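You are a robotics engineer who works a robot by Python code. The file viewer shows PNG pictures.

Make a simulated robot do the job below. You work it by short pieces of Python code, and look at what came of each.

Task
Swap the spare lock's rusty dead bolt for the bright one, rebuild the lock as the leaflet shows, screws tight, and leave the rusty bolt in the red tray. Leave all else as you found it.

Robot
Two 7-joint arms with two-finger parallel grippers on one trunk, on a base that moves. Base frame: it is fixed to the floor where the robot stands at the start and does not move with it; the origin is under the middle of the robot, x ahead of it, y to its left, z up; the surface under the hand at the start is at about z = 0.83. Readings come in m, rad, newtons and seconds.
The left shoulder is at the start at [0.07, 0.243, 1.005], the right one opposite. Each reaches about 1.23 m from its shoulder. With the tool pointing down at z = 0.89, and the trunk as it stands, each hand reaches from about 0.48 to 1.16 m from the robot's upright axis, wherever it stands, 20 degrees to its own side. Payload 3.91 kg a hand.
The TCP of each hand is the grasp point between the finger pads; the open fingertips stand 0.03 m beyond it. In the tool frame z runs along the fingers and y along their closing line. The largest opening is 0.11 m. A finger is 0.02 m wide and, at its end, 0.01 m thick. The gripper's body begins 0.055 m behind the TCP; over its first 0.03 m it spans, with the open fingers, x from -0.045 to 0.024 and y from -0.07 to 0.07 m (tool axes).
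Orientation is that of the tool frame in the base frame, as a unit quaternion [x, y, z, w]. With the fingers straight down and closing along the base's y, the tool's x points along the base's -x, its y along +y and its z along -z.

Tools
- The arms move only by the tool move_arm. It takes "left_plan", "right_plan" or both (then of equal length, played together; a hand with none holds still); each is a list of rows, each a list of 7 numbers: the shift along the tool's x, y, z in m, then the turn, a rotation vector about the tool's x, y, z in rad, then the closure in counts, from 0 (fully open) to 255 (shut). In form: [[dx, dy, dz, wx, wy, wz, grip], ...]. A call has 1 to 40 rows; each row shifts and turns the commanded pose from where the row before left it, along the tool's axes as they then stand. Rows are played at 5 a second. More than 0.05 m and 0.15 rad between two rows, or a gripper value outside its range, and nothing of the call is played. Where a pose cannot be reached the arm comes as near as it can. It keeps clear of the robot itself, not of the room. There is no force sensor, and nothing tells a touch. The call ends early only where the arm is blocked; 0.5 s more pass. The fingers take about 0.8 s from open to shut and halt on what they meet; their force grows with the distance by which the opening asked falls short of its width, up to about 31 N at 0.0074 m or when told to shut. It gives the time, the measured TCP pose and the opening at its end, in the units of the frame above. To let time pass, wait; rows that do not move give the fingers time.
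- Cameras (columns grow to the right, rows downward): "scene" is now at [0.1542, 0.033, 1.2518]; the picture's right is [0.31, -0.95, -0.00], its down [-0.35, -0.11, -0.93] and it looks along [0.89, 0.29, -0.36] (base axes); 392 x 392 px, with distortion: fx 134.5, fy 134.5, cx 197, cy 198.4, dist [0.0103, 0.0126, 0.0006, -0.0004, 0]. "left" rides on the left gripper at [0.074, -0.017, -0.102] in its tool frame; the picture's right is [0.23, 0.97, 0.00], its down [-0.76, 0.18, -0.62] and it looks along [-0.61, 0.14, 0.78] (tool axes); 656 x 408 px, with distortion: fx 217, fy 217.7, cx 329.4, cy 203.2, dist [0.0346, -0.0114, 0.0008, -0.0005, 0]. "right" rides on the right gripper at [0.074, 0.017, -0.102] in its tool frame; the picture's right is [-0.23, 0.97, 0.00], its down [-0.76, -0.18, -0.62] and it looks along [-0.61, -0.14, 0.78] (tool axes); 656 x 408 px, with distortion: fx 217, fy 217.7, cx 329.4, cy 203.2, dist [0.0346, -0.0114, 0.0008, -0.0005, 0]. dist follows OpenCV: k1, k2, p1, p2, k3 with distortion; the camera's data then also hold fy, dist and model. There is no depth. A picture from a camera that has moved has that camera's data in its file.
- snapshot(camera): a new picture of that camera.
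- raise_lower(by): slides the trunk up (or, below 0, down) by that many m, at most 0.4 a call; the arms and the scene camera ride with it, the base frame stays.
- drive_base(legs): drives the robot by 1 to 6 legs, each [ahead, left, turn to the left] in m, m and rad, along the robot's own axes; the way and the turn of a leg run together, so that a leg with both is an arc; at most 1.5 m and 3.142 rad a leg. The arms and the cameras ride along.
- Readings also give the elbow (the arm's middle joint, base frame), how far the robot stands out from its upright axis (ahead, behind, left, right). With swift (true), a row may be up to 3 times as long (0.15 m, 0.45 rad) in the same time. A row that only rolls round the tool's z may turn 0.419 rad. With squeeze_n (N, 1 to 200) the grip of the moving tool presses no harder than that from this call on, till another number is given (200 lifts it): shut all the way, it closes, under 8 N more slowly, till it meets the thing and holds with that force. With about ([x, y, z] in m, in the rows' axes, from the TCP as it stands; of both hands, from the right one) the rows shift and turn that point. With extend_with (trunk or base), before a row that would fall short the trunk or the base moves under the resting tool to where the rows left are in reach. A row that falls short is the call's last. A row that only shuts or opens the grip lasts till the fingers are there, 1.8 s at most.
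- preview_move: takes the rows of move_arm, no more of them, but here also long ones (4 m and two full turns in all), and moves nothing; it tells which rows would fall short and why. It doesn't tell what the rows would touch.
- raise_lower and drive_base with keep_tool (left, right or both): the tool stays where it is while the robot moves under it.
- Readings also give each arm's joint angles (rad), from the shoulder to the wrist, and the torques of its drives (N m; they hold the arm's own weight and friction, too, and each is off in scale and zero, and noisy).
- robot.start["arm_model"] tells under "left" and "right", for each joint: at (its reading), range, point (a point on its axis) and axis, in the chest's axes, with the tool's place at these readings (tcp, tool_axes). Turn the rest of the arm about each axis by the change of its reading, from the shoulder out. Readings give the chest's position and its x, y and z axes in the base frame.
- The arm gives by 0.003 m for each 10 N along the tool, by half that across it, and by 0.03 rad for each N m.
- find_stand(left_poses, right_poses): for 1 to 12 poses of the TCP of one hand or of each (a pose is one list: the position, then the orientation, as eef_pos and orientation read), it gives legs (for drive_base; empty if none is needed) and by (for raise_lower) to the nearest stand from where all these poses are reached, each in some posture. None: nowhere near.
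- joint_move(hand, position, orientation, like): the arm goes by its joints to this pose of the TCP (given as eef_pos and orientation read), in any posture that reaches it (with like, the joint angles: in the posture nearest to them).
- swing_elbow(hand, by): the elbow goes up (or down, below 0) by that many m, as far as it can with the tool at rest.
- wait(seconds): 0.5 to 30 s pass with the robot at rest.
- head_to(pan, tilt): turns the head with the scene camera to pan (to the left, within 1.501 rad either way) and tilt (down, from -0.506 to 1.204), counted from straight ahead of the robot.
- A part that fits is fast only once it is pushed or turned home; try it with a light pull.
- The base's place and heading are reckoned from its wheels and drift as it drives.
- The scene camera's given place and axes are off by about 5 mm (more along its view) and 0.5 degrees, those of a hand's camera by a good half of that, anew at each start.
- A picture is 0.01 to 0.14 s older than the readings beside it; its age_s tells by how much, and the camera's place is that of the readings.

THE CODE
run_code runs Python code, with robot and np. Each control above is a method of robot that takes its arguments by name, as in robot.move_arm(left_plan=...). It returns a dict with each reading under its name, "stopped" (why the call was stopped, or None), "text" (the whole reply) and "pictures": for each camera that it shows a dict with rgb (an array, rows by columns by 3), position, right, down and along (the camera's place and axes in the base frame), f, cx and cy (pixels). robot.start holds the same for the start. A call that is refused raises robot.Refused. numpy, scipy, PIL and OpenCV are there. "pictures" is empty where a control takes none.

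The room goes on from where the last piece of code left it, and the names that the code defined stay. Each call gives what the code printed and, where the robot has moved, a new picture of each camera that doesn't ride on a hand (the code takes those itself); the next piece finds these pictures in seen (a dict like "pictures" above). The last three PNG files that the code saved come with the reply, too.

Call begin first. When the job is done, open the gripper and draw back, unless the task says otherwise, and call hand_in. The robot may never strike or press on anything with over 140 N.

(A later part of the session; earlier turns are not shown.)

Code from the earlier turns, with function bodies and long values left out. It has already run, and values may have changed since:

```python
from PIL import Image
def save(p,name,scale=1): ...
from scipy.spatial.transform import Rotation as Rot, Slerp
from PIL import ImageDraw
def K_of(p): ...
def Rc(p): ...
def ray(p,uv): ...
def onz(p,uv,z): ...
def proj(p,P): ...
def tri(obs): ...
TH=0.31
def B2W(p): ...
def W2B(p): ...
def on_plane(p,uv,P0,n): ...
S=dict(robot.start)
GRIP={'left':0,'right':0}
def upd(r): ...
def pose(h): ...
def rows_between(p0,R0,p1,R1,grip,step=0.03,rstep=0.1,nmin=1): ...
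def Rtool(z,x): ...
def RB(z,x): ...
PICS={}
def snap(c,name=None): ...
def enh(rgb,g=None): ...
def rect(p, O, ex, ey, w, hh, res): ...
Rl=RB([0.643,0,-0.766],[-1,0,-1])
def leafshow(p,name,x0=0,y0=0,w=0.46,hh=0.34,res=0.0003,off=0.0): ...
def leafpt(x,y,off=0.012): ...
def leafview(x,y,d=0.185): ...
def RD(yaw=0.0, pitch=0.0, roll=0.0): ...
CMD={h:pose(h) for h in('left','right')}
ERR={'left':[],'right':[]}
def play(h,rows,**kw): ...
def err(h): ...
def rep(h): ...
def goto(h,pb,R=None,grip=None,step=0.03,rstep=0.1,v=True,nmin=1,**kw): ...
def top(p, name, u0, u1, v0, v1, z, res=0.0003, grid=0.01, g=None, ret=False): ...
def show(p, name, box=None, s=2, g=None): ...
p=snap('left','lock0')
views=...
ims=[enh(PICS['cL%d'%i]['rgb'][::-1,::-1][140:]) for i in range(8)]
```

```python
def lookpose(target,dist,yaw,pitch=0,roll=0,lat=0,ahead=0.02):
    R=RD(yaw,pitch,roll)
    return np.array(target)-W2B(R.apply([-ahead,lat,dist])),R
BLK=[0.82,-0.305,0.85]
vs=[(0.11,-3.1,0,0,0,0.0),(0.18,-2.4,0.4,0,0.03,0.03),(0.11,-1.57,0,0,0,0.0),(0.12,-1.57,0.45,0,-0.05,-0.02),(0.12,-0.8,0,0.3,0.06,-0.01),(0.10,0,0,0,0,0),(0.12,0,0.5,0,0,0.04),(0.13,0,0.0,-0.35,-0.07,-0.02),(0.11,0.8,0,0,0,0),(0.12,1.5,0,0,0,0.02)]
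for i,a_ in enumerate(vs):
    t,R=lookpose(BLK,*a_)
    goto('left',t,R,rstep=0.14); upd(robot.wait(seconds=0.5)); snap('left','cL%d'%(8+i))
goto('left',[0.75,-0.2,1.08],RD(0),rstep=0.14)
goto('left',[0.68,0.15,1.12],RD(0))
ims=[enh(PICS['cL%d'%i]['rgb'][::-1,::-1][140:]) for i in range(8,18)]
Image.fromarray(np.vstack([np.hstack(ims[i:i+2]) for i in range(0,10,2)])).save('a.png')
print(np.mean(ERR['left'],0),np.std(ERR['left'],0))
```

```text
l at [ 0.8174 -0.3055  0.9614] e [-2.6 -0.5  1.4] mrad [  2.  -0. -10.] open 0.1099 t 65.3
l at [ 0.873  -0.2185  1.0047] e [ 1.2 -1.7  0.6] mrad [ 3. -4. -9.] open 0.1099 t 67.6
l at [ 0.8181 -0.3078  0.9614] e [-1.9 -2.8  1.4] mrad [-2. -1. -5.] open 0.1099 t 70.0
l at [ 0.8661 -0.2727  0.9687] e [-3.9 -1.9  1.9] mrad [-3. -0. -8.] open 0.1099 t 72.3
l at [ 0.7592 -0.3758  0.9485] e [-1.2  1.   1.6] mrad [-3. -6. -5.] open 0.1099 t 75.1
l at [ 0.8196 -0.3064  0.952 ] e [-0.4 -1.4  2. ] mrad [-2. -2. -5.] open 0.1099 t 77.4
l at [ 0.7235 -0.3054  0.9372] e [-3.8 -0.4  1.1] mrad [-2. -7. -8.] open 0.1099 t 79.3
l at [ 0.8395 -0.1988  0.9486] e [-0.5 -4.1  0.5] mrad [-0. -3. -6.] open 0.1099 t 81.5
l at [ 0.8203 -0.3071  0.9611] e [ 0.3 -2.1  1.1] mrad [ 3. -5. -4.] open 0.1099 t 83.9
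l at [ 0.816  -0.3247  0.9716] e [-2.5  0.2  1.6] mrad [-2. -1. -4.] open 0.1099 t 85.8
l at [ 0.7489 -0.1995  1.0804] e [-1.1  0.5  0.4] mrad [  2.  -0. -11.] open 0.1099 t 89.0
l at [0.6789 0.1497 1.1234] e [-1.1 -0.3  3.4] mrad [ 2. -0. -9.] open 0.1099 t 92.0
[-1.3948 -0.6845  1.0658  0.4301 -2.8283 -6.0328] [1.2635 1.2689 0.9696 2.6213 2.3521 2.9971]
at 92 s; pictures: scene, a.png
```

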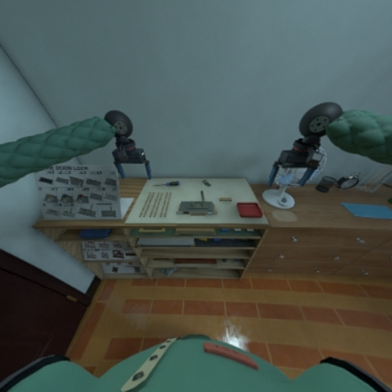

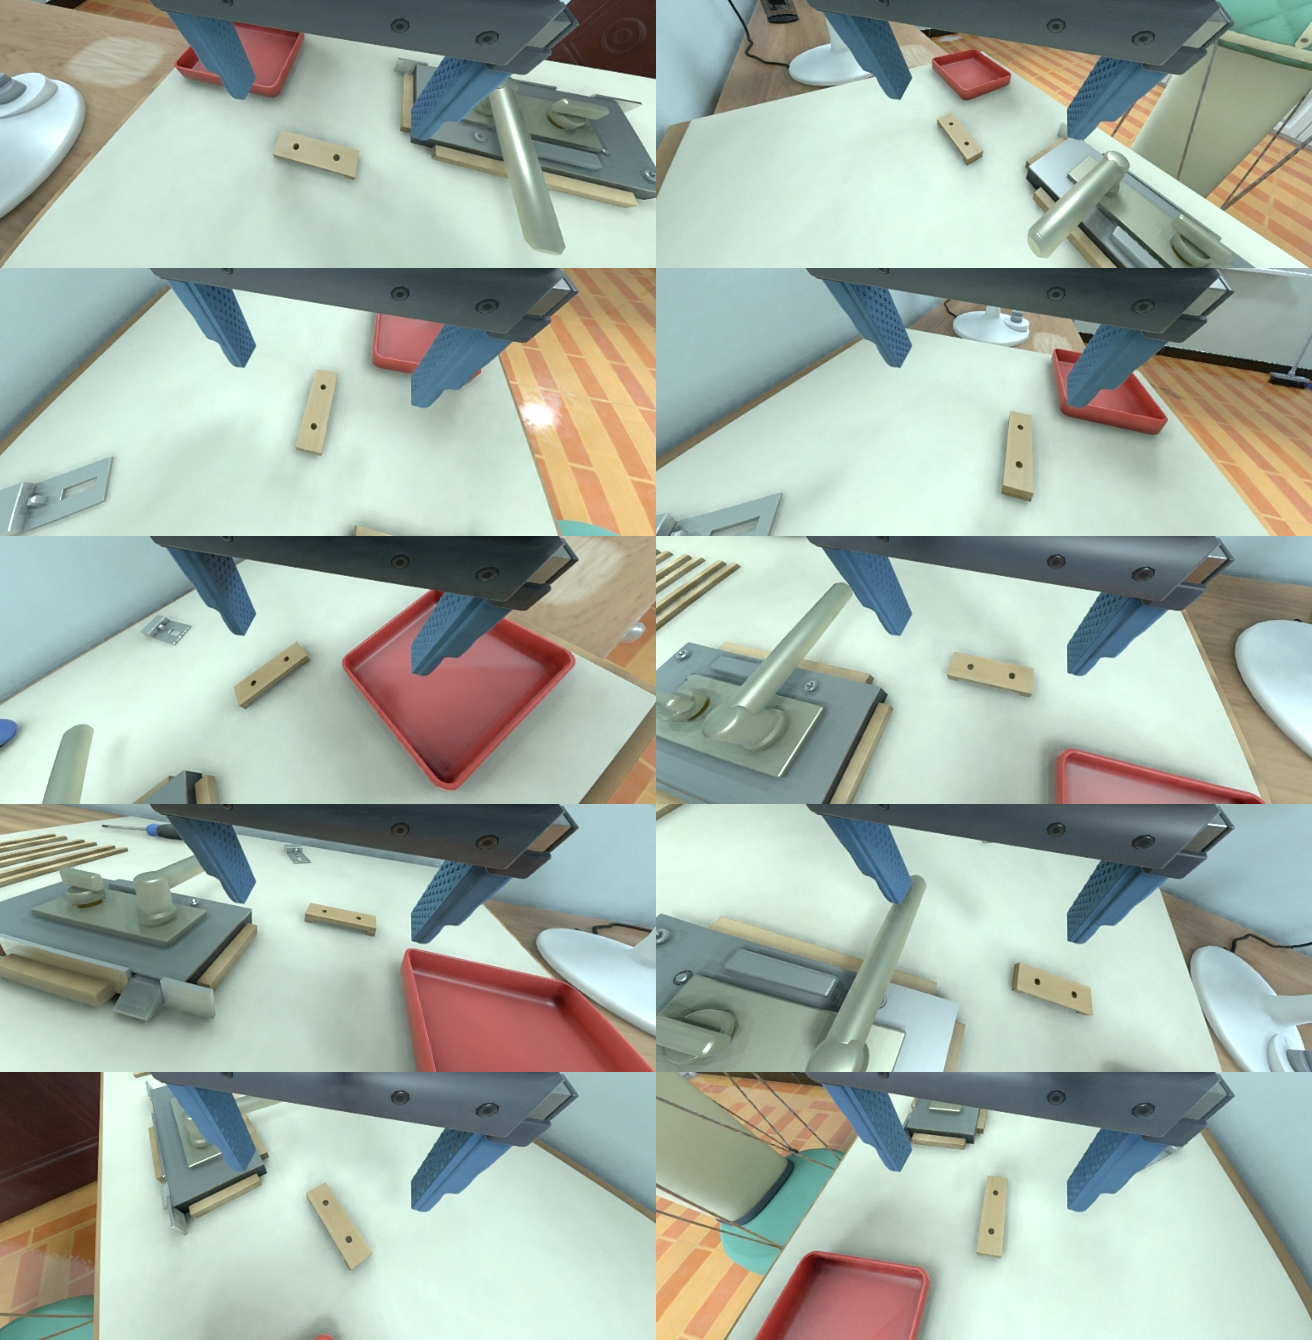

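```python
def resync(h,n=None):
    m=np.mean(ERR[h][-(n or len(ERR[h])):],0); p,R=CMD[h]
    CMD[h]=(p+B2W(m[:3])/1000,Rot.from_rotvec(B2W(m[3:])/1000)*R); ERR[h]=[]; print('resync',h,m)
resync('left')
def tips(t,R,op=0.11):
    return np.array([t+W2B(R.apply([sx*0.01,sy*(op/2+0.01),0.03])) for sx in(-1,1) for sy in(-1,1)])
goto('right',[0.76,-0.30,1.05],RD())
vs=[(0.11,0,0,0,0,0),(0.15,0,0.45,0,0,0.04),(0.14,0,0.0,0.35,0.07,-0.02),(0.12,-0.8,0,0,0,0),(0.12,-1.5,0,0,0,0.02),(0.20,0,0,0,-0.12,-0.02),(0.14,0.8,0,0.0,-0.06,-0.01),(0.12,1.57,0,0,0,0.0),(0.14,1.57,0.45,0,0.05,-0.02),(0.18,2.4,0.3,0,-0.03,0.03),(0.12,3.1,0,0,0,0.0),(0.18,3.1,0,0,0.1,0.0)]
for i,a_ in enumerate(vs):
    t,R=lookpose(BLK,*a_); print(t,tips(t,R)[:,2].min())
    if tips(t,R)[:,2].min()<0.925: t[2]+=0.925-tips(t,R)[:,2].min()
    goto('right',t,R,rstep=0.14); upd(robot.wait(seconds=0.5)); snap('right','cR%d'%i)
goto('right',[0.75,-0.3,1.05],RD(0),rstep=0.14)
resync('right')
ims=[enh(PICS['cR%d'%i]['rgb'][::-1,::-1][140:]) for i in range(12)]
Image.fromarray(np.vstack([np.hstack(ims[i:i+2]) for i in range(0,12,2)])).save('a.png')
```

```text
resync left [-1.3948 -0.6845  1.0658  0.4301 -2.8283 -6.0328]
r at [ 0.7598 -0.2975  1.0498] e [-0.2  2.5 -0.2] mrad [-2.  2. -3.] open 0.1099 t 94.8
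[ 0.82  -0.305  0.96 ] 0.9299999999999999
r at [ 0.8186 -0.3058  0.96  ] e [-1.4 -0.8  0. ] mrad [-2.  0. -3.] open 0.1099 t 96.7
[ 0.7187 -0.305   0.9677] 0.9363053755767597
r at [ 0.7175 -0.3035  0.9695] e [-1.2  1.5  1.8] mrad [ 2.  1. -3.] open 0.1099 t 98.5
[ 0.84   -0.4188  0.9575] 0.9070397944067258
r at [ 0.8411 -0.416   0.9735] e [ 1.1  2.8 -2. ] mrad [2. 2. 0.] open 0.1099 t 101.2
[ 0.82  -0.305  0.97 ] 0.94
r at [ 0.8208 -0.3029  0.9715] e [0.8 2.1 1.5] mrad [ 4. -0.  1.] open 0.1099 t 103.7
[ 0.8186 -0.2851  0.97  ] 0.94
r at [ 0.8184 -0.2844  0.971 ] e [-0.1  0.6  1. ] mrad [0. 3. 1.] open 0.1099 t 106.1
[ 0.84  -0.185  1.05 ] 1.02
r at [ 0.8402 -0.1838  1.0501] e [0.2 1.2 0.1] mrad [-2.  0. -1.] open 0.1099 t 109.4
[ 0.7839 -0.256   0.99  ] 0.96
r at [ 0.7822 -0.2566  0.9915] e [-1.7 -0.5  1.5] mrad [ 5. -5. -0.] open 0.1099 t 111.4
[ 0.82  -0.305  0.97 ] 0.94
r at [ 0.8206 -0.308   0.9719] e [ 0.6 -3.   1.9] mrad [0. 3. 2.] open 0.1099 t 113.5
[ 0.87   -0.3479  0.9848] 0.9533988365999069
r at [ 0.8686 -0.3494  0.9843] e [-1.4 -1.5 -0.5] mrad [ 1. -2. -1.] open 0.1099 t 115.9
[ 0.8601 -0.3824  1.0131] 0.9814796651023874
r at [ 0.8599 -0.3821  1.0162] e [-0.2  0.3  3.1] mrad [ 1. -3. -1.] open 0.1099 t 118.3
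[ 0.82  -0.305  0.97 ] 0.94
r at [ 0.8204 -0.3015  0.9709] e [0.4 3.5 0.9] mrad [-0. -2.  0.] open 0.1099 t 120.9
[ 0.8242 -0.2051  1.03  ] 1.0
r at [ 0.8224 -0.2046  1.0311] e [-1.8  0.5  1.1] mrad [-0. -2.  0.] open 0.1099 t 122.8
r at [ 0.7499 -0.2994  1.0503] e [-0.1  0.6  0.3] mrad [-3. -4. -5.] open 0.1099 t 128.5
resync right [-0.643   0.6131  0.7691 -0.1699 -0.5834 -1.0068]
at 128 s; pictures: scene, a.png
```

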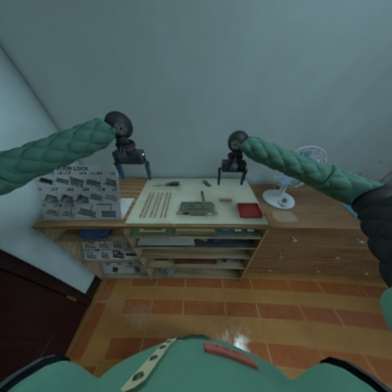

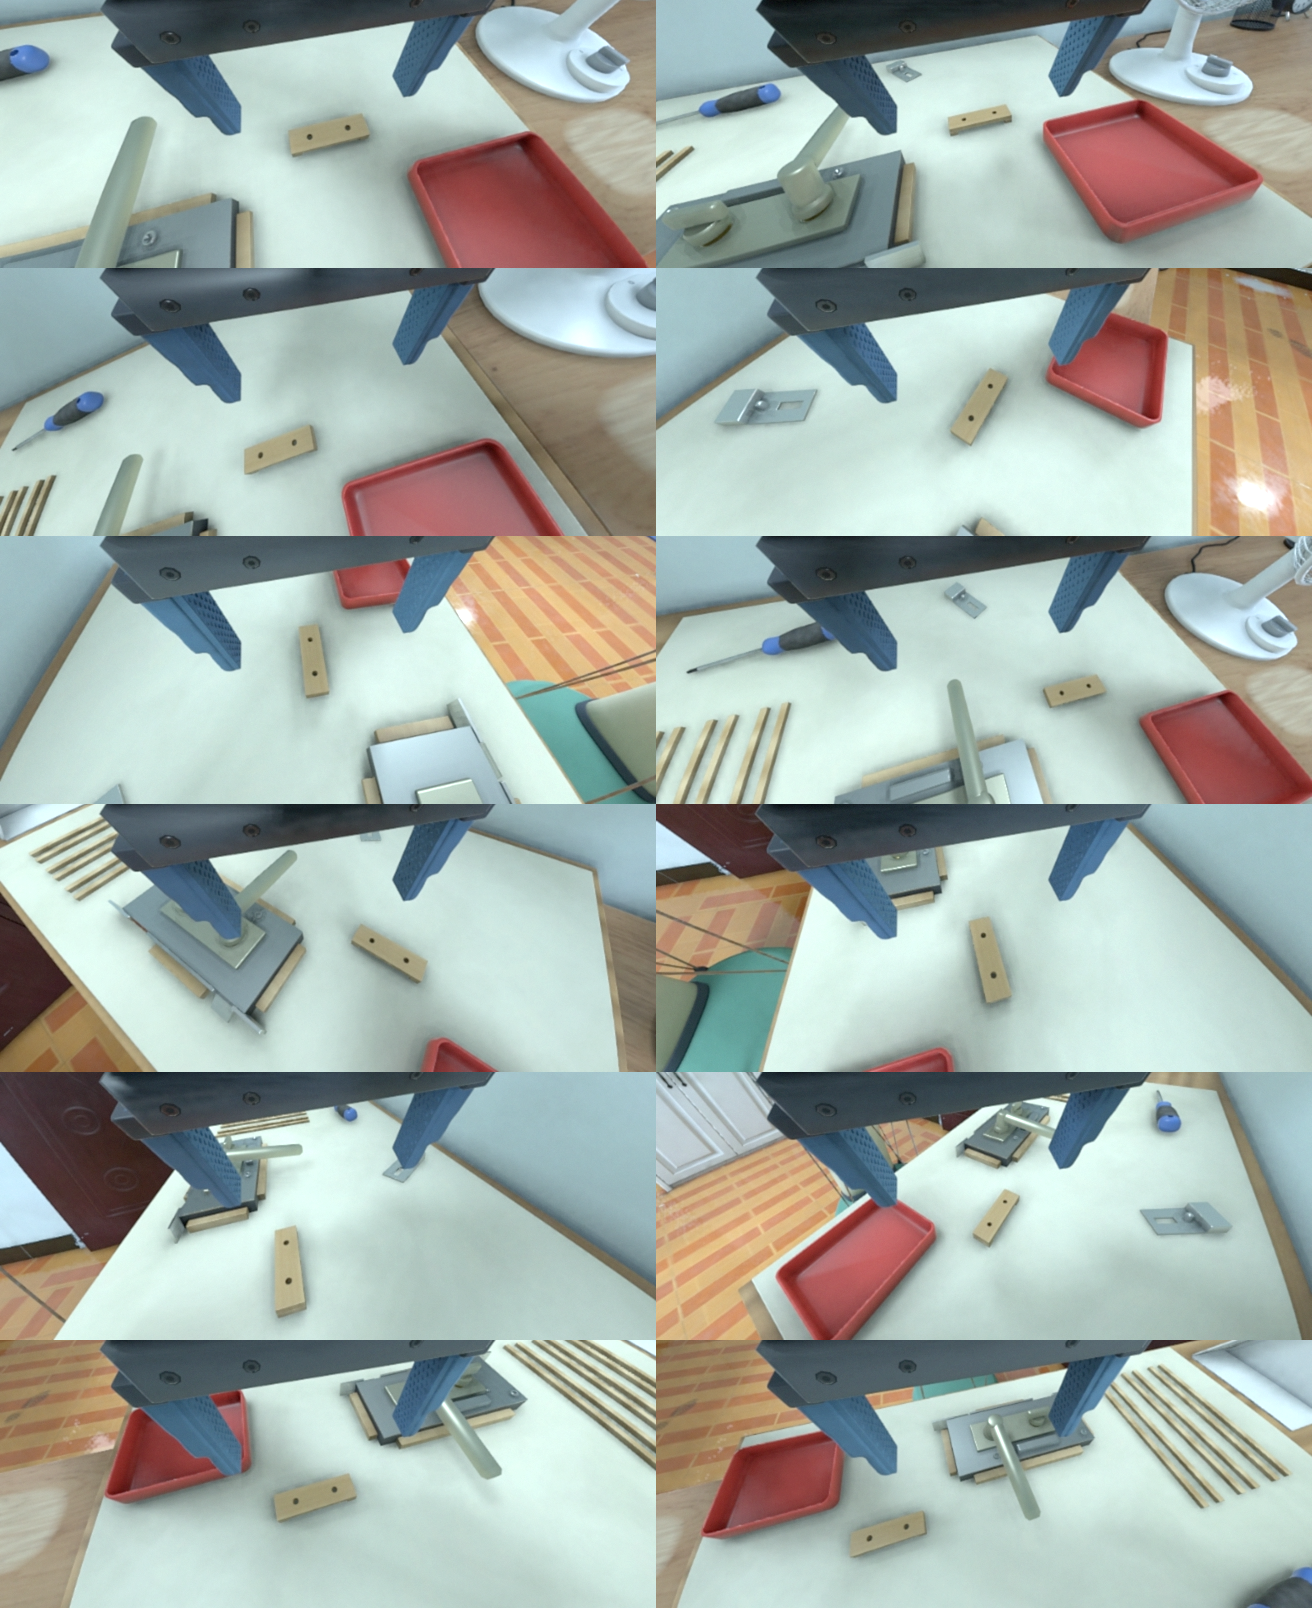

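```python
from scipy.optimize import least_squares
from scipy import ndimage as ndi
def blob(p,uv,rad=7):
    g=p['rgb'].astype(float)[...,0]
    x,y=int(round(uv[0])),int(round(uv[1]))
    if x<rad+7 or y<rad+7 or x>655-rad-7 or y>407-rad-7: return None
    gs=ndi.gaussian_filter(g,1.2)-ndi.gaussian_filter(g,3.5)
    w=gs[y-rad:y+rad+1,x-rad:x+rad+1]; j,i=np.unravel_index(np.argmin(w),w.shape); x+=i-rad;y+=j-rad
    w=g[y-5:y+6,x-5:x+6]; Y,X=np.mgrid[-5:6,-5:6]; rr=np.hypot(X,Y)
    bg=np.median(w[(rr>4)&(rr<5.6)]); lo=w[rr<3].min()
    if lo>0.7*bg: return None
    wt=np.clip((bg-w)/(bg-lo),0,1); wt=np.clip((wt-0.15)/0.5,0,1)*(rr<5)
    return np.array([x+(wt*X).sum()/wt.sum(),y+(wt*Y).sum()/wt.sum()])
def corr(p,x):
    q=dict(p); R=Rc(p); R2=R@Rot.from_rotvec(x[3:6]).as_matrix()
    q['position']=np.array(p['position'])+R@x[:3]; q['right'],q['down'],q['along']=R2.T
    return q
def pix(x,y,row0=140): return np.array([655-x,407-(y+row0)],float)
H1,e=tri([(PICS['cL10'],pix(313.5,426-268)),(PICS['cL13'],pix(970-656,666-536)),(PICS['cL8'],pix(336,157))]);print(W2B(H1),e)
H2,e=tri([(PICS['cL10'],pix(322,387-268)),(PICS['cL13'],pix(1012-656,676-536)),(PICS['cL8'],pix(296,146))]);print(W2B(H2),e)
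names=['cL%d'%i for i in range(18)]+['cR%d'%i for i in range(12)]
OBS=[]
for nme in names:
    p=PICS[nme]
    for k,Hh in enumerate((H1,H2)):
        uv=proj(p,Hh)[0]; b_=blob(p,uv)
        if b_ is not None: OBS.append((nme,k,b_))
def res(x):
    out=[]
    for nme,k,uv in OBS:
        q=corr(PICS[nme],x[0:6] if nme[1]=='L' else x[6:12])
        X=x[12+3*k:15+3*k]+(x[18:21] if nme[1]=='R' else 0)
        out+=list(proj(q,X)[0]-uv)
    return np.r_[out,x[[0,1,2,6,7,8]]/0.003*0.3,x[[3,4,5,9,10,11]]/0.005*0.3,x[18:21]/0.002*0.3]
x0=np.r_[np.zeros(12),H1,H2,0,0,0]
print('before',np.sqrt(np.mean(res(x0)[:2*len(OBS)]**2)))
sol=least_squares(res,x0,loss='soft_l1',f_scale=0.5,x_scale=0.001); x=sol.x
print(x[:6]*1000,x[6:12]*1000,W2B(x[12:15]),W2B(x[15:18]),x[18:]*1000)
rr=res(x)[:2*len(OBS)].reshape(-1,2); print('rms',np.sqrt(np.mean(rr**2)))
for o,r_ in zip(OBS,rr): print(o[0],o[1],np.round(r_,2),end=' | ')
print(); print(np.sqrt(np.diag(np.linalg.inv(sol.jac.T@sol.jac)))*0.3*1000)
```

```text
[ 0.8261 -0.2921  0.8365] [array([ 0.6, -1. ]), array([0.4, 0.1]), array([1.3, 0.9])]
[ 0.8265 -0.3352  0.8347] [array([-0.3, -0.8]), array([1. , 0.6]), array([1.6, 0.3])]
before 3.7322994009172716
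[ 0.6003  3.7918  1.737  -6.838   1.4451 -3.0715] [-0.4298  2.1479 -5.0404 -9.0061 -6.2875  1.6235] [ 0.8257 -0.2927  0.8524] [ 0.826  -0.3327  0.8522] [ 1.554   0.14   -0.1834]
rms 0.6444312265754689
cL0 0 [ 0.02 -0.11] | cL0 1 [-0.63 -0.87] | cL1 0 [0.25 0.36] | cL1 1 [0.18 0.05] | cL2 0 [0.29 0.54] | cL4 0 [0.04 0.32] | cL4 1 [-0.17  0.14] | cL5 0 [ 0.47 -0.1 ] | cL5 1 [ 0.37 -0.15] | cL6 0 [ 0.8  -0.67] | cL6 1 [ 0.62 -0.54] | cL7 0 [-1.56  0.19] | cL7 1 [-1.8   0.34] | cL8 0 [ 0.43 -0.08] | cL8 1 [0.28 0.18] | cL9 0 [ 0.56 -0.04] | cL9 1 [ 0.48 -0.03] | cL10 0 [ 0.16 -2.21] | cL10 1 [-0.02 -1.79] | cL11 0 [-1.44 -0.14] | cL11 1 [-1.31  0.09] | cL12 0 [-1.6   0.67] | cL12 1 [-1.5   0.64] | cL13 0 [0.04 0.32] | cL13 1 [0.02 0.17] | cL14 0 [0.43 0.39] | cL14 1 [0.46 0.12] | cL15 0 [-0.69 -1.86] | cL16 0 [-0.33  0.43] | cL16 1 [-0.29  0.31] | cL17 0 [ 0.55 -0.7 ] | cL17 1 [ 0.64 -0.67] | cR0 0 [0.78 0.19] | cR0 1 [0.81 0.21] | cR1 0 [0.26 0.48] | cR1 1 [0.69 0.32] | cR2 0 [-0.54 -0.4 ] | cR3 0 [ 0.03 -1.22] | cR3 1 [ 0.07 -1.18] | cR4 0 [-0.05  0.4 ] | cR4 1 [-0.    0.03] | cR5 0 [-0.14  0.23] | cR5 1 [0.05 0.1 ] | cR6 0 [-0.94 -0.3 ] | cR6 1 [-0.73 -0.08] | cR7 0 [-0.35 -0.04] | cR7 1 [-0.51  0.16] | cR8 0 [ 0.21 -0.08] | cR9 0 [ 0.44 -0.73] | cR9 1 [ 0.43 -0.71] | cR10 0 [-0.03  0.04] | cR10 1 [-0.14  0.  ] | cR11 0 [0.05 0.54] | cR11 1 [-0.14  0.48] | 
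[0.4902 0.6362 0.4446 2.032  1.8084 1.4245 0.5261 0.7385 0.9592 3.2349 1.844  1.7396 0.1244 0.1309 0.466  0.1397 0.1371 0.4649 0.1521 0.1685 0.7544]
at 128 s; pictures: none, as the robot has not moved
```

```python
CAL={'left':x[:6].copy(),'right':x[6:12].copy()}
HOLE=[x[12:15].copy(),x[15:18].copy()]
# nominal camera-in-tool from all views
MOUNT={}
for h,c in(('left','cL'),('right','cR')):
    Ps=[];Rs=[]
    for n_ in names:
        if n_.startswith(c):
            p=PICS[n_]; tp,tR=p['tcp']; Ps.append(tR.inv().apply(p['position']-tp)); Rs.append(tR.inv()*Rot.from_matrix(Rc(p)))
    Rm=Rot.concatenate(Rs).mean(); MOUNT[h]=(np.mean(Ps,0),Rm)
    print(h,np.mean(Ps,0),np.std(Ps,0),Rm.as_matrix().T,np.std([(Rm.inv()*r_).as_rotvec() for r_ in Rs],0))
def toolpose(p,h):
    R=Rot.from_matrix(Rc(p))*MOUNT[h][1].inv(); return np.array(p['position'])-R.apply(MOUNT[h][0]),R
for h,n_ in(('left','cL10'),('right','cR4')):
    p=PICS[n_]; tp,tR=toolpose(p,h); q=corr(p,CAL[h])
    s=5; im=Image.fromarray(enh(p['rgb'])).crop((190,100,470,240)).resize((280*s,140*s),Image.BICUBIC); d=ImageDraw.Draw(im)
    for cam,col in((p,(255,0,0)),(q,(0,255,0))):
        for sy in(-1,1):
            for sx in(-1,1):
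              for zz in (0.03,0.0):
                uv=proj(cam,tp+tR.apply([sx*0.01,sy*0.055,zz]))[0]; X,Y=(uv[0]-190+.5)*s,(uv[1]-100+.5)*s; d.ellipse([X-2,Y-2,X+2,Y+2],fill=col)
    im.save(h[0]+'.png')
EL=None
for i,n_ in enumerate(names):
    o=[o for o in OBS if o[0]==n_]
    if not o: continue
    q=corr(PICS[n_],CAL['left' if n_[1]=='L' else 'right'])
    print(n_,np.round(np.mean([W2B(onz(q,uv,HOLE[k][2])-HOLE[k]) for _,k,uv in o],0)*1000,1)[:2],end=' | ')
```

```text
left [ 0.0734 -0.0174 -0.1037] [0.0012 0.0013 0.0008] [[ 0.2276  0.9738  0.0011]
 [-0.7618  0.1787 -0.6227]
 [-0.6066  0.1409  0.7824]] [0.0014 0.0012 0.001 ]
right [ 0.0734  0.0169 -0.1031] [0.0009 0.0008 0.0007] [[-0.2274  0.9738  0.    ]
 [-0.7616 -0.1779 -0.6231]
 [-0.6068 -0.1417  0.7821]] [0.001  0.0008 0.001 ]
cL0 [0.5 0.2] | cL1 [-0.2 -0.3] | cL2 [-0.1 -0.5] | cL4 [-0.3  0.3] | cL5 [-0.6 -0.4] | cL6 [-1.1 -0.3] | cL7 [ 0.7 -1.5] | cL8 [-0.   0.3] | cL9 [-0.6  0.3] | cL10 [ 0.4 -1.9] | cL11 [1.3 0.4] | cL12 [0.5 1.7] | cL13 [-0.2 -0.1] | cL14 [-0.3 -0.6] | cL15 [1.4 0.8] | cL16 [-0.4 -0.1] | cL17 [0.5 0.8] | cR0 [ 1.1 -1.1] | cR1 [ 0.3 -0.7] | cR2 [2.  0.2] | cR3 [ 2.1 -1.4] | cR4 [ 1.6 -0. ] | cR5 [ 1.3 -0.1] | cR6 [1.1 0.5] | cR7 [ 1.1 -0.3] | cR8 [ 1.8 -0.5] | cR9 [1.5 0.8] | cR10 [ 1.6 -0.4] | cR11 [ 2.1 -0.3] |
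at 128 s; pictures: l.png, r.png
```

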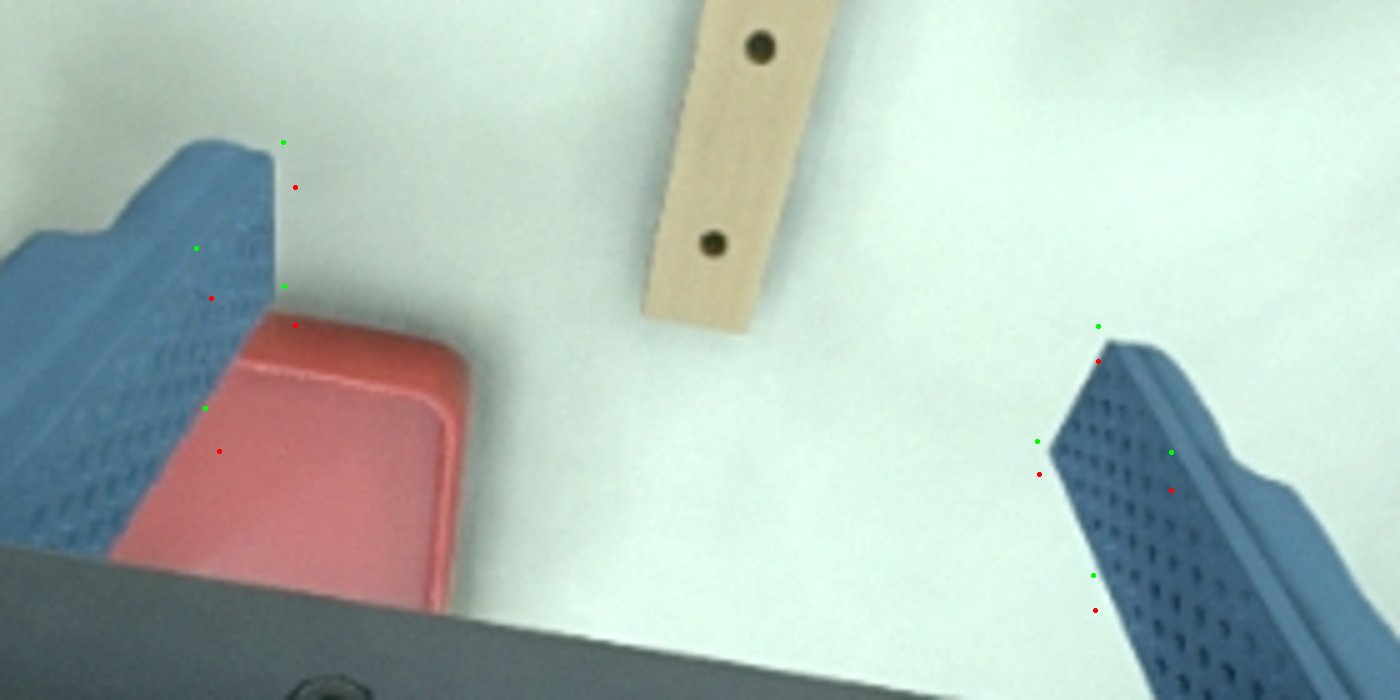

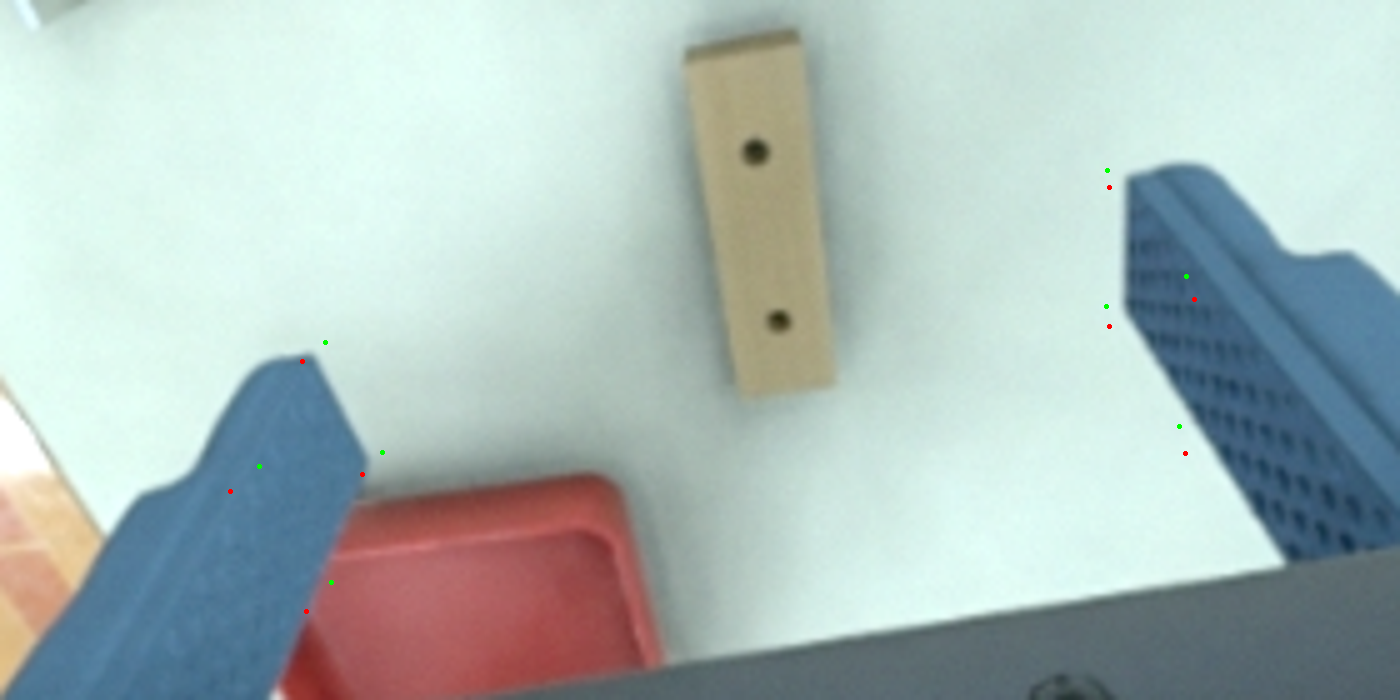

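```python
def mixed(p,h,a):
    q=dict(p); tp,tR=toolpose(p,h); q['position']=np.array(p['position'])+a*(p['tcp'][0]-tp); return q
for a_ in (0,0.25,0.5,0.75,1.0):
    MP={n_:mixed(PICS[n_],'left' if n_[1]=='L' else 'right',a_) for n_ in names}
    def res2(x):
        out=[]
        for nme,k,uv in OBS:
            q=corr(MP[nme],x[0:6] if nme[1]=='L' else x[6:12])
            X=x[12+3*k:15+3*k]+(x[18:21] if nme[1]=='R' else 0)
            out+=list(proj(q,X)[0]-uv)
        return np.r_[out,x[[0,1,2,6,7,8]]/0.003*0.3,x[[3,4,5,9,10,11]]/0.005*0.3,x[18:21]/0.002*0.3]
    s2=least_squares(res2,x,x_scale=0.001); print(a_,np.sqrt(np.mean(res2(s2.x)[:2*len(OBS)]**2)),np.round(s2.x[:12]*1000,1),W2B(s2.x[12:15]),s2.x[18:]*1000)
for i in range(4):
    upd(robot.wait(seconds=0.5)); p=snap('right'); print(S['right_eef_pos'],S['right_orientation'],p['position'],p['along'],S['right_joint angles'],S['chest position'])
```

```text
0 0.6173831686486427 [  0.6   2.7   1.8 -10.1   1.1  -4.   -0.3   2.1  -5.5  -9.8  -6.8   2. ] [ 0.8258 -0.2927  0.8523] [1.4219 0.0816 0.1304]
0.25 0.5014506971005114 [  0.8   1.8   2.2 -11.9   0.3  -3.6  -0.1   2.8  -4.9  -6.5  -7.2   0.8] [ 0.826  -0.293   0.8516] [1.0999 0.1782 0.8395]
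0.5 0.43233763465306224 [  0.9   0.9   2.6 -13.7  -0.4  -3.2   0.1   3.5  -4.3  -3.3  -7.5  -0.5] [ 0.8262 -0.2932  0.8509] [0.777  0.2744 1.5547]
0.75 0.43322806322909124 [  1.1   0.1   2.9 -15.6  -1.1  -2.8   0.3   4.2  -3.8  -0.1  -7.9  -1.7] [ 0.8264 -0.2934  0.8502] [0.4531 0.3701 2.2759]
1.0 0.5038557559491158 [  1.3  -0.8   3.3 -17.4  -1.8  -2.4   0.5   4.9  -3.2   3.1  -8.2  -2.9] [ 0.8266 -0.2937  0.8495] [0.1284 0.4653 3.0029]
[0.8058, -0.0556, 1.0511] [-0.153, 0.988, -0.001, 0.001] [ 0.7297 -0.062   1.1537] [ 0.6245  0.0463 -0.7796] [1.351, 0.752, -1.216, 1.883, 1.464, -1.806, 1.1] [0.048, -0.1215, 1.2115]
[0.8058, -0.0555, 1.0511] [-0.153, 0.988, -0.001, 0.001] [ 0.7298 -0.0619  1.1537] [ 0.6245  0.0465 -0.7796] [1.351, 0.752, -1.216, 1.883, 1.464, -1.806, 1.098] [0.048, -0.1215, 1.2115]
[0.8058, -0.0555, 1.0511] [-0.153, 0.988, -0.001, 0.001] [ 0.7298 -0.0619  1.1537] [ 0.6245  0.0465 -0.7796] [1.351, 0.752, -1.216, 1.883, 1.464, -1.806, 1.098] [0.048, -0.1215, 1.2115]
[0.8058, -0.0555, 1.0511] [-0.153, 0.988, -0.001, 0.001] [ 0.7298 -0.0619  1.1537] [ 0.6245  0.0464 -0.7796] [1.351, 0.752, -1.216, 1.883, 1.464, -1.806, 1.098] [0.048, -0.1215, 1.2115]
at 130 s; pictures: scene
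```

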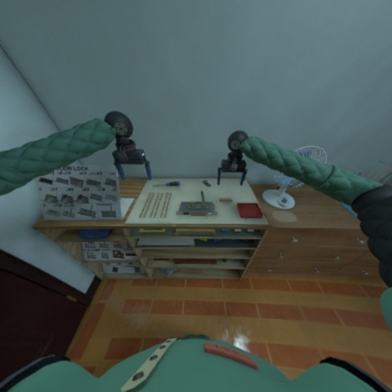

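```python
MP={n_:mixed(PICS[n_],'left' if n_[1]=='L' else 'right',0.55) for n_ in names}
def res2(x):
    out=[]
    for nme,k,uv in OBS:
        q=corr(MP[nme],x[0:6] if nme[1]=='L' else x[6:12])
        out+=list(proj(q,x[12+3*k:15+3*k])[0]-uv)
    return np.r_[out,x[[0,1,2,6,7,8]]/0.003*0.5,x[[3,4,5,9,10,11]]/0.005*0.5]
s2=least_squares(res2,x[:18],x_scale=0.001); print(np.sqrt(np.mean(res2(s2.x)[:2*len(OBS)]**2)),np.round(s2.x[:12]*1000,1),W2B(s2.x[12:15]),W2B(s2.x[15:18]))
CAL={'left':s2.x[:6].copy(),'right':s2.x[6:12].copy()}
RAW=dict(PICS)
def cook(p,h):
    m=mixed(p,h,0.55); q=corr(m,CAL[h]); q['tool']=toolpose(m,h); q['hand']=h; q['raw']=p; return q
def snap(c,name=None,w=0):
    if w: upd(robot.wait(seconds=w))
    p=robot.snapshot(camera=c)['pictures'][c]
    if c!='scene':
        p['tcp']=pose(c); p['cmd']=CMD[c]; p['open']=S[c+'_opening']; p=cook(p,c)
    if name: PICS[name]=p
    return p
for n_ in names: PICS[n_]=cook(RAW[n_],'left' if n_[1]=='L' else 'right')
PICS['lock0']=cook(RAW['lock0'],'left')
goto('right',[0.98,-0.22,0.95],RD(0)); p=snap('right','nb0',0.5)
goto('left',[1.0,0.12,0.98],RD(0)); q=snap('left','sd0',0.5)
top(p,'a.png',0.95,1.08,-0.29,-0.13,0.835,0.00015); top(q,'b.png',0.92,1.08,-0.02,0.27,0.845,0.0002)
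```

```text
0.4845578449345406 [  0.8   1.9   2.2 -11.7   0.9  -4.6  -0.    2.9  -2.8  -1.5  -7.9   1.4] [ 0.8266 -0.2932  0.8513] [ 0.827  -0.3332  0.8511]
r at [ 0.9784 -0.2218  0.9502] e [-1.6 -1.8  0.2] mrad [-2.  2. -3.] open 0.1099 t 132.8
l at [1.0008 0.1237 0.9779] e [ 0.8  3.7 -2.1] mrad [ 1. -4.  1.] open 0.1099 t 136.2
at 137 s; pictures: scene, a.png, b.png
```

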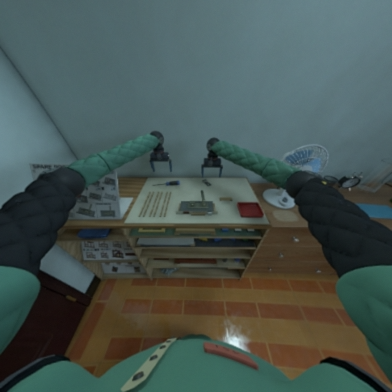

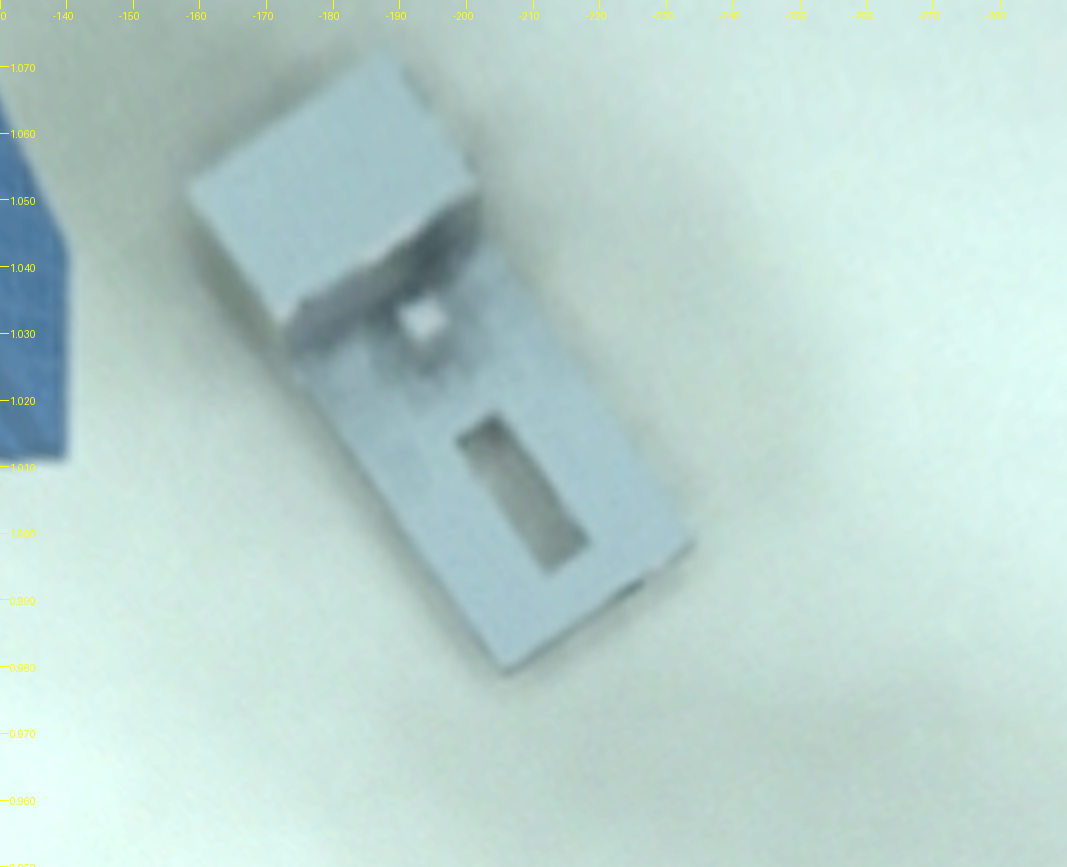

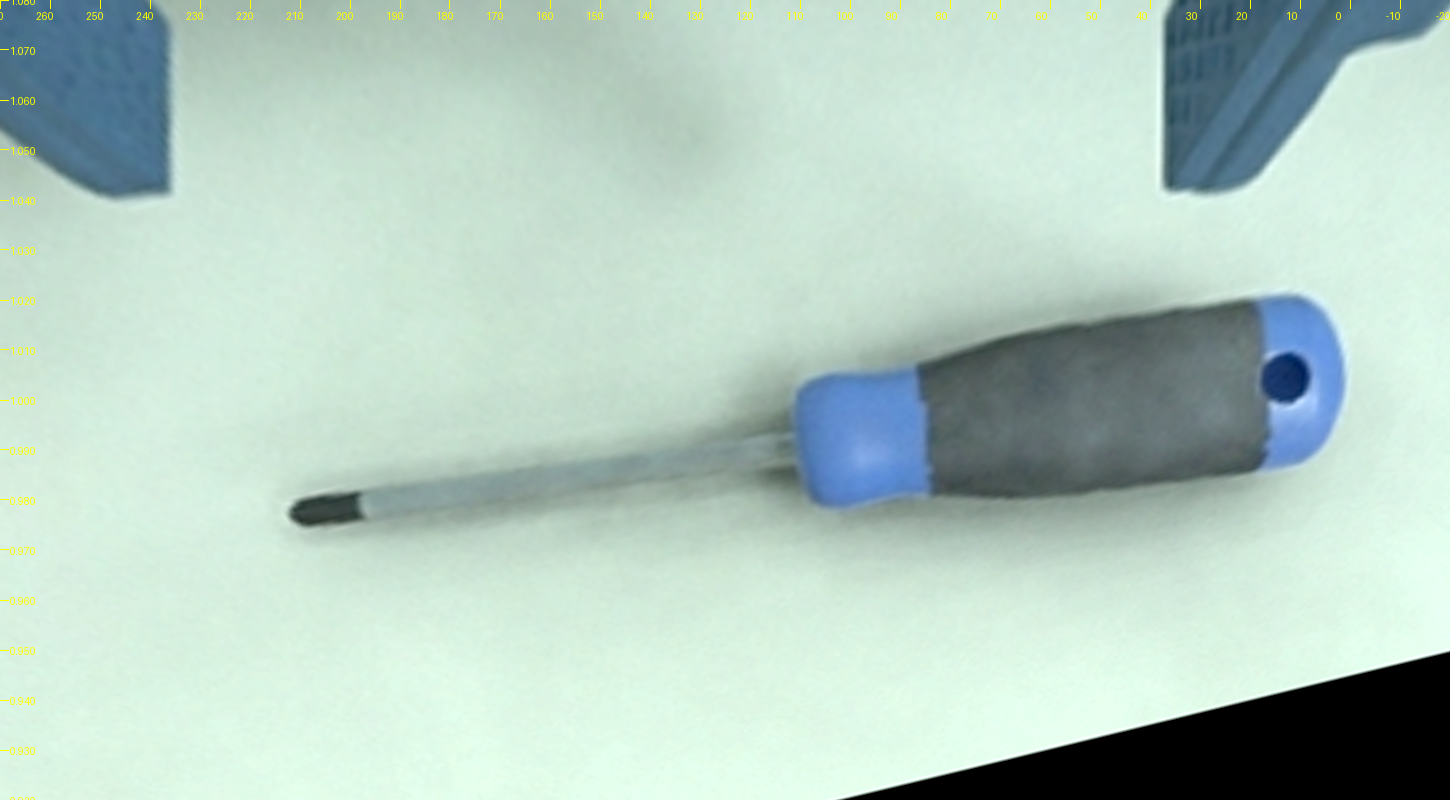

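```python
def elev(p,name,axis,c,a0,a1,z0,z1,res=0.00015,grid=0.01,flip=False,g=None,ret=False):
    # axis 'u': plane u=c seen from the front (right = -v); axis 'v': plane v=c, right=+u (seen from the right side)
    if axis=='u': im=rect(p,[c,a1,z1],[0,-1,0],[0,0,-1],a1-a0,z1-z0,res)
    else: im=rect(p,[a0,c,z1],[1,0,0],[0,0,-1],a1-a0,z1-z0,res)
    im=Image.fromarray(enh(im,g)); d=ImageDraw.Draw(im)
    for z in np.arange(np.ceil(z0/grid)*grid,z1,grid):
        y=(z1-z)/res; d.line([(0,y),(8,y)],fill=(255,0,0)); d.text((10,y-5),'%.3f'%z,fill=(255,0,0))
    for a in np.arange(np.ceil(a0/grid)*grid,a1,grid):
        x=((a1-a) if axis=='u' else (a-a0))/res; d.line([(x,0),(x,8)],fill=(255,0,0)); d.text((x-14,10),'%.0f'%(a*1000),fill=(255,0,0))
    if name: im.save(name)
    if ret: return im
goto('left',[0.72,0.15,1.10],RD(0))
goto('right',[0.80,-0.2,1.0],RD(0))
goto('right',[0.755,-0.13,0.96],RD(0)); p=snap('right','t0',0.5); top(p,'a.png',0.67,0.89,-0.26,0.01,0.86,0.0002)
goto('right',[0.66,-0.13,0.99],RD(0,0.8))
goto('right',[0.64,-0.13,0.95],RD(0,1.15)); p=snap('right','f0',0.5); show(p,'b.png'); print(W2B(p['position']))
elev(p,'c.png','u',0.738,-0.26,0.01,0.82,0.93,0.0002)
```

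```text
l at [0.7232 0.1509 1.0969] e [ 3.2  0.9 -3.1] mrad [ 1. -4.  1.] open 0.1099 t 140.1
r at [ 0.799  -0.2027  1.0018] e [-1.  -2.7  1.8] mrad [-1. -8. -5.] open 0.1099 t 141.9
r at [ 0.7559 -0.1287  0.9606] e [0.9 1.3 0.6] mrad [-1. -6. -5.] open 0.1099 t 143.3
r at [ 0.6588 -0.1294  0.9912] e [-1.2  0.6  1.2] mrad [ 1. -5.  5.] open 0.1099 t 145.8
r at [ 0.6379 -0.1297  0.9509] e [-2.1  0.3  0.9] mrad [-0. -2.  4.] open 0.1099 t 147.0
[ 0.5111 -0.1128  0.9283]
at 147 s; pictures: scene, a.png, b.png, c.png
```

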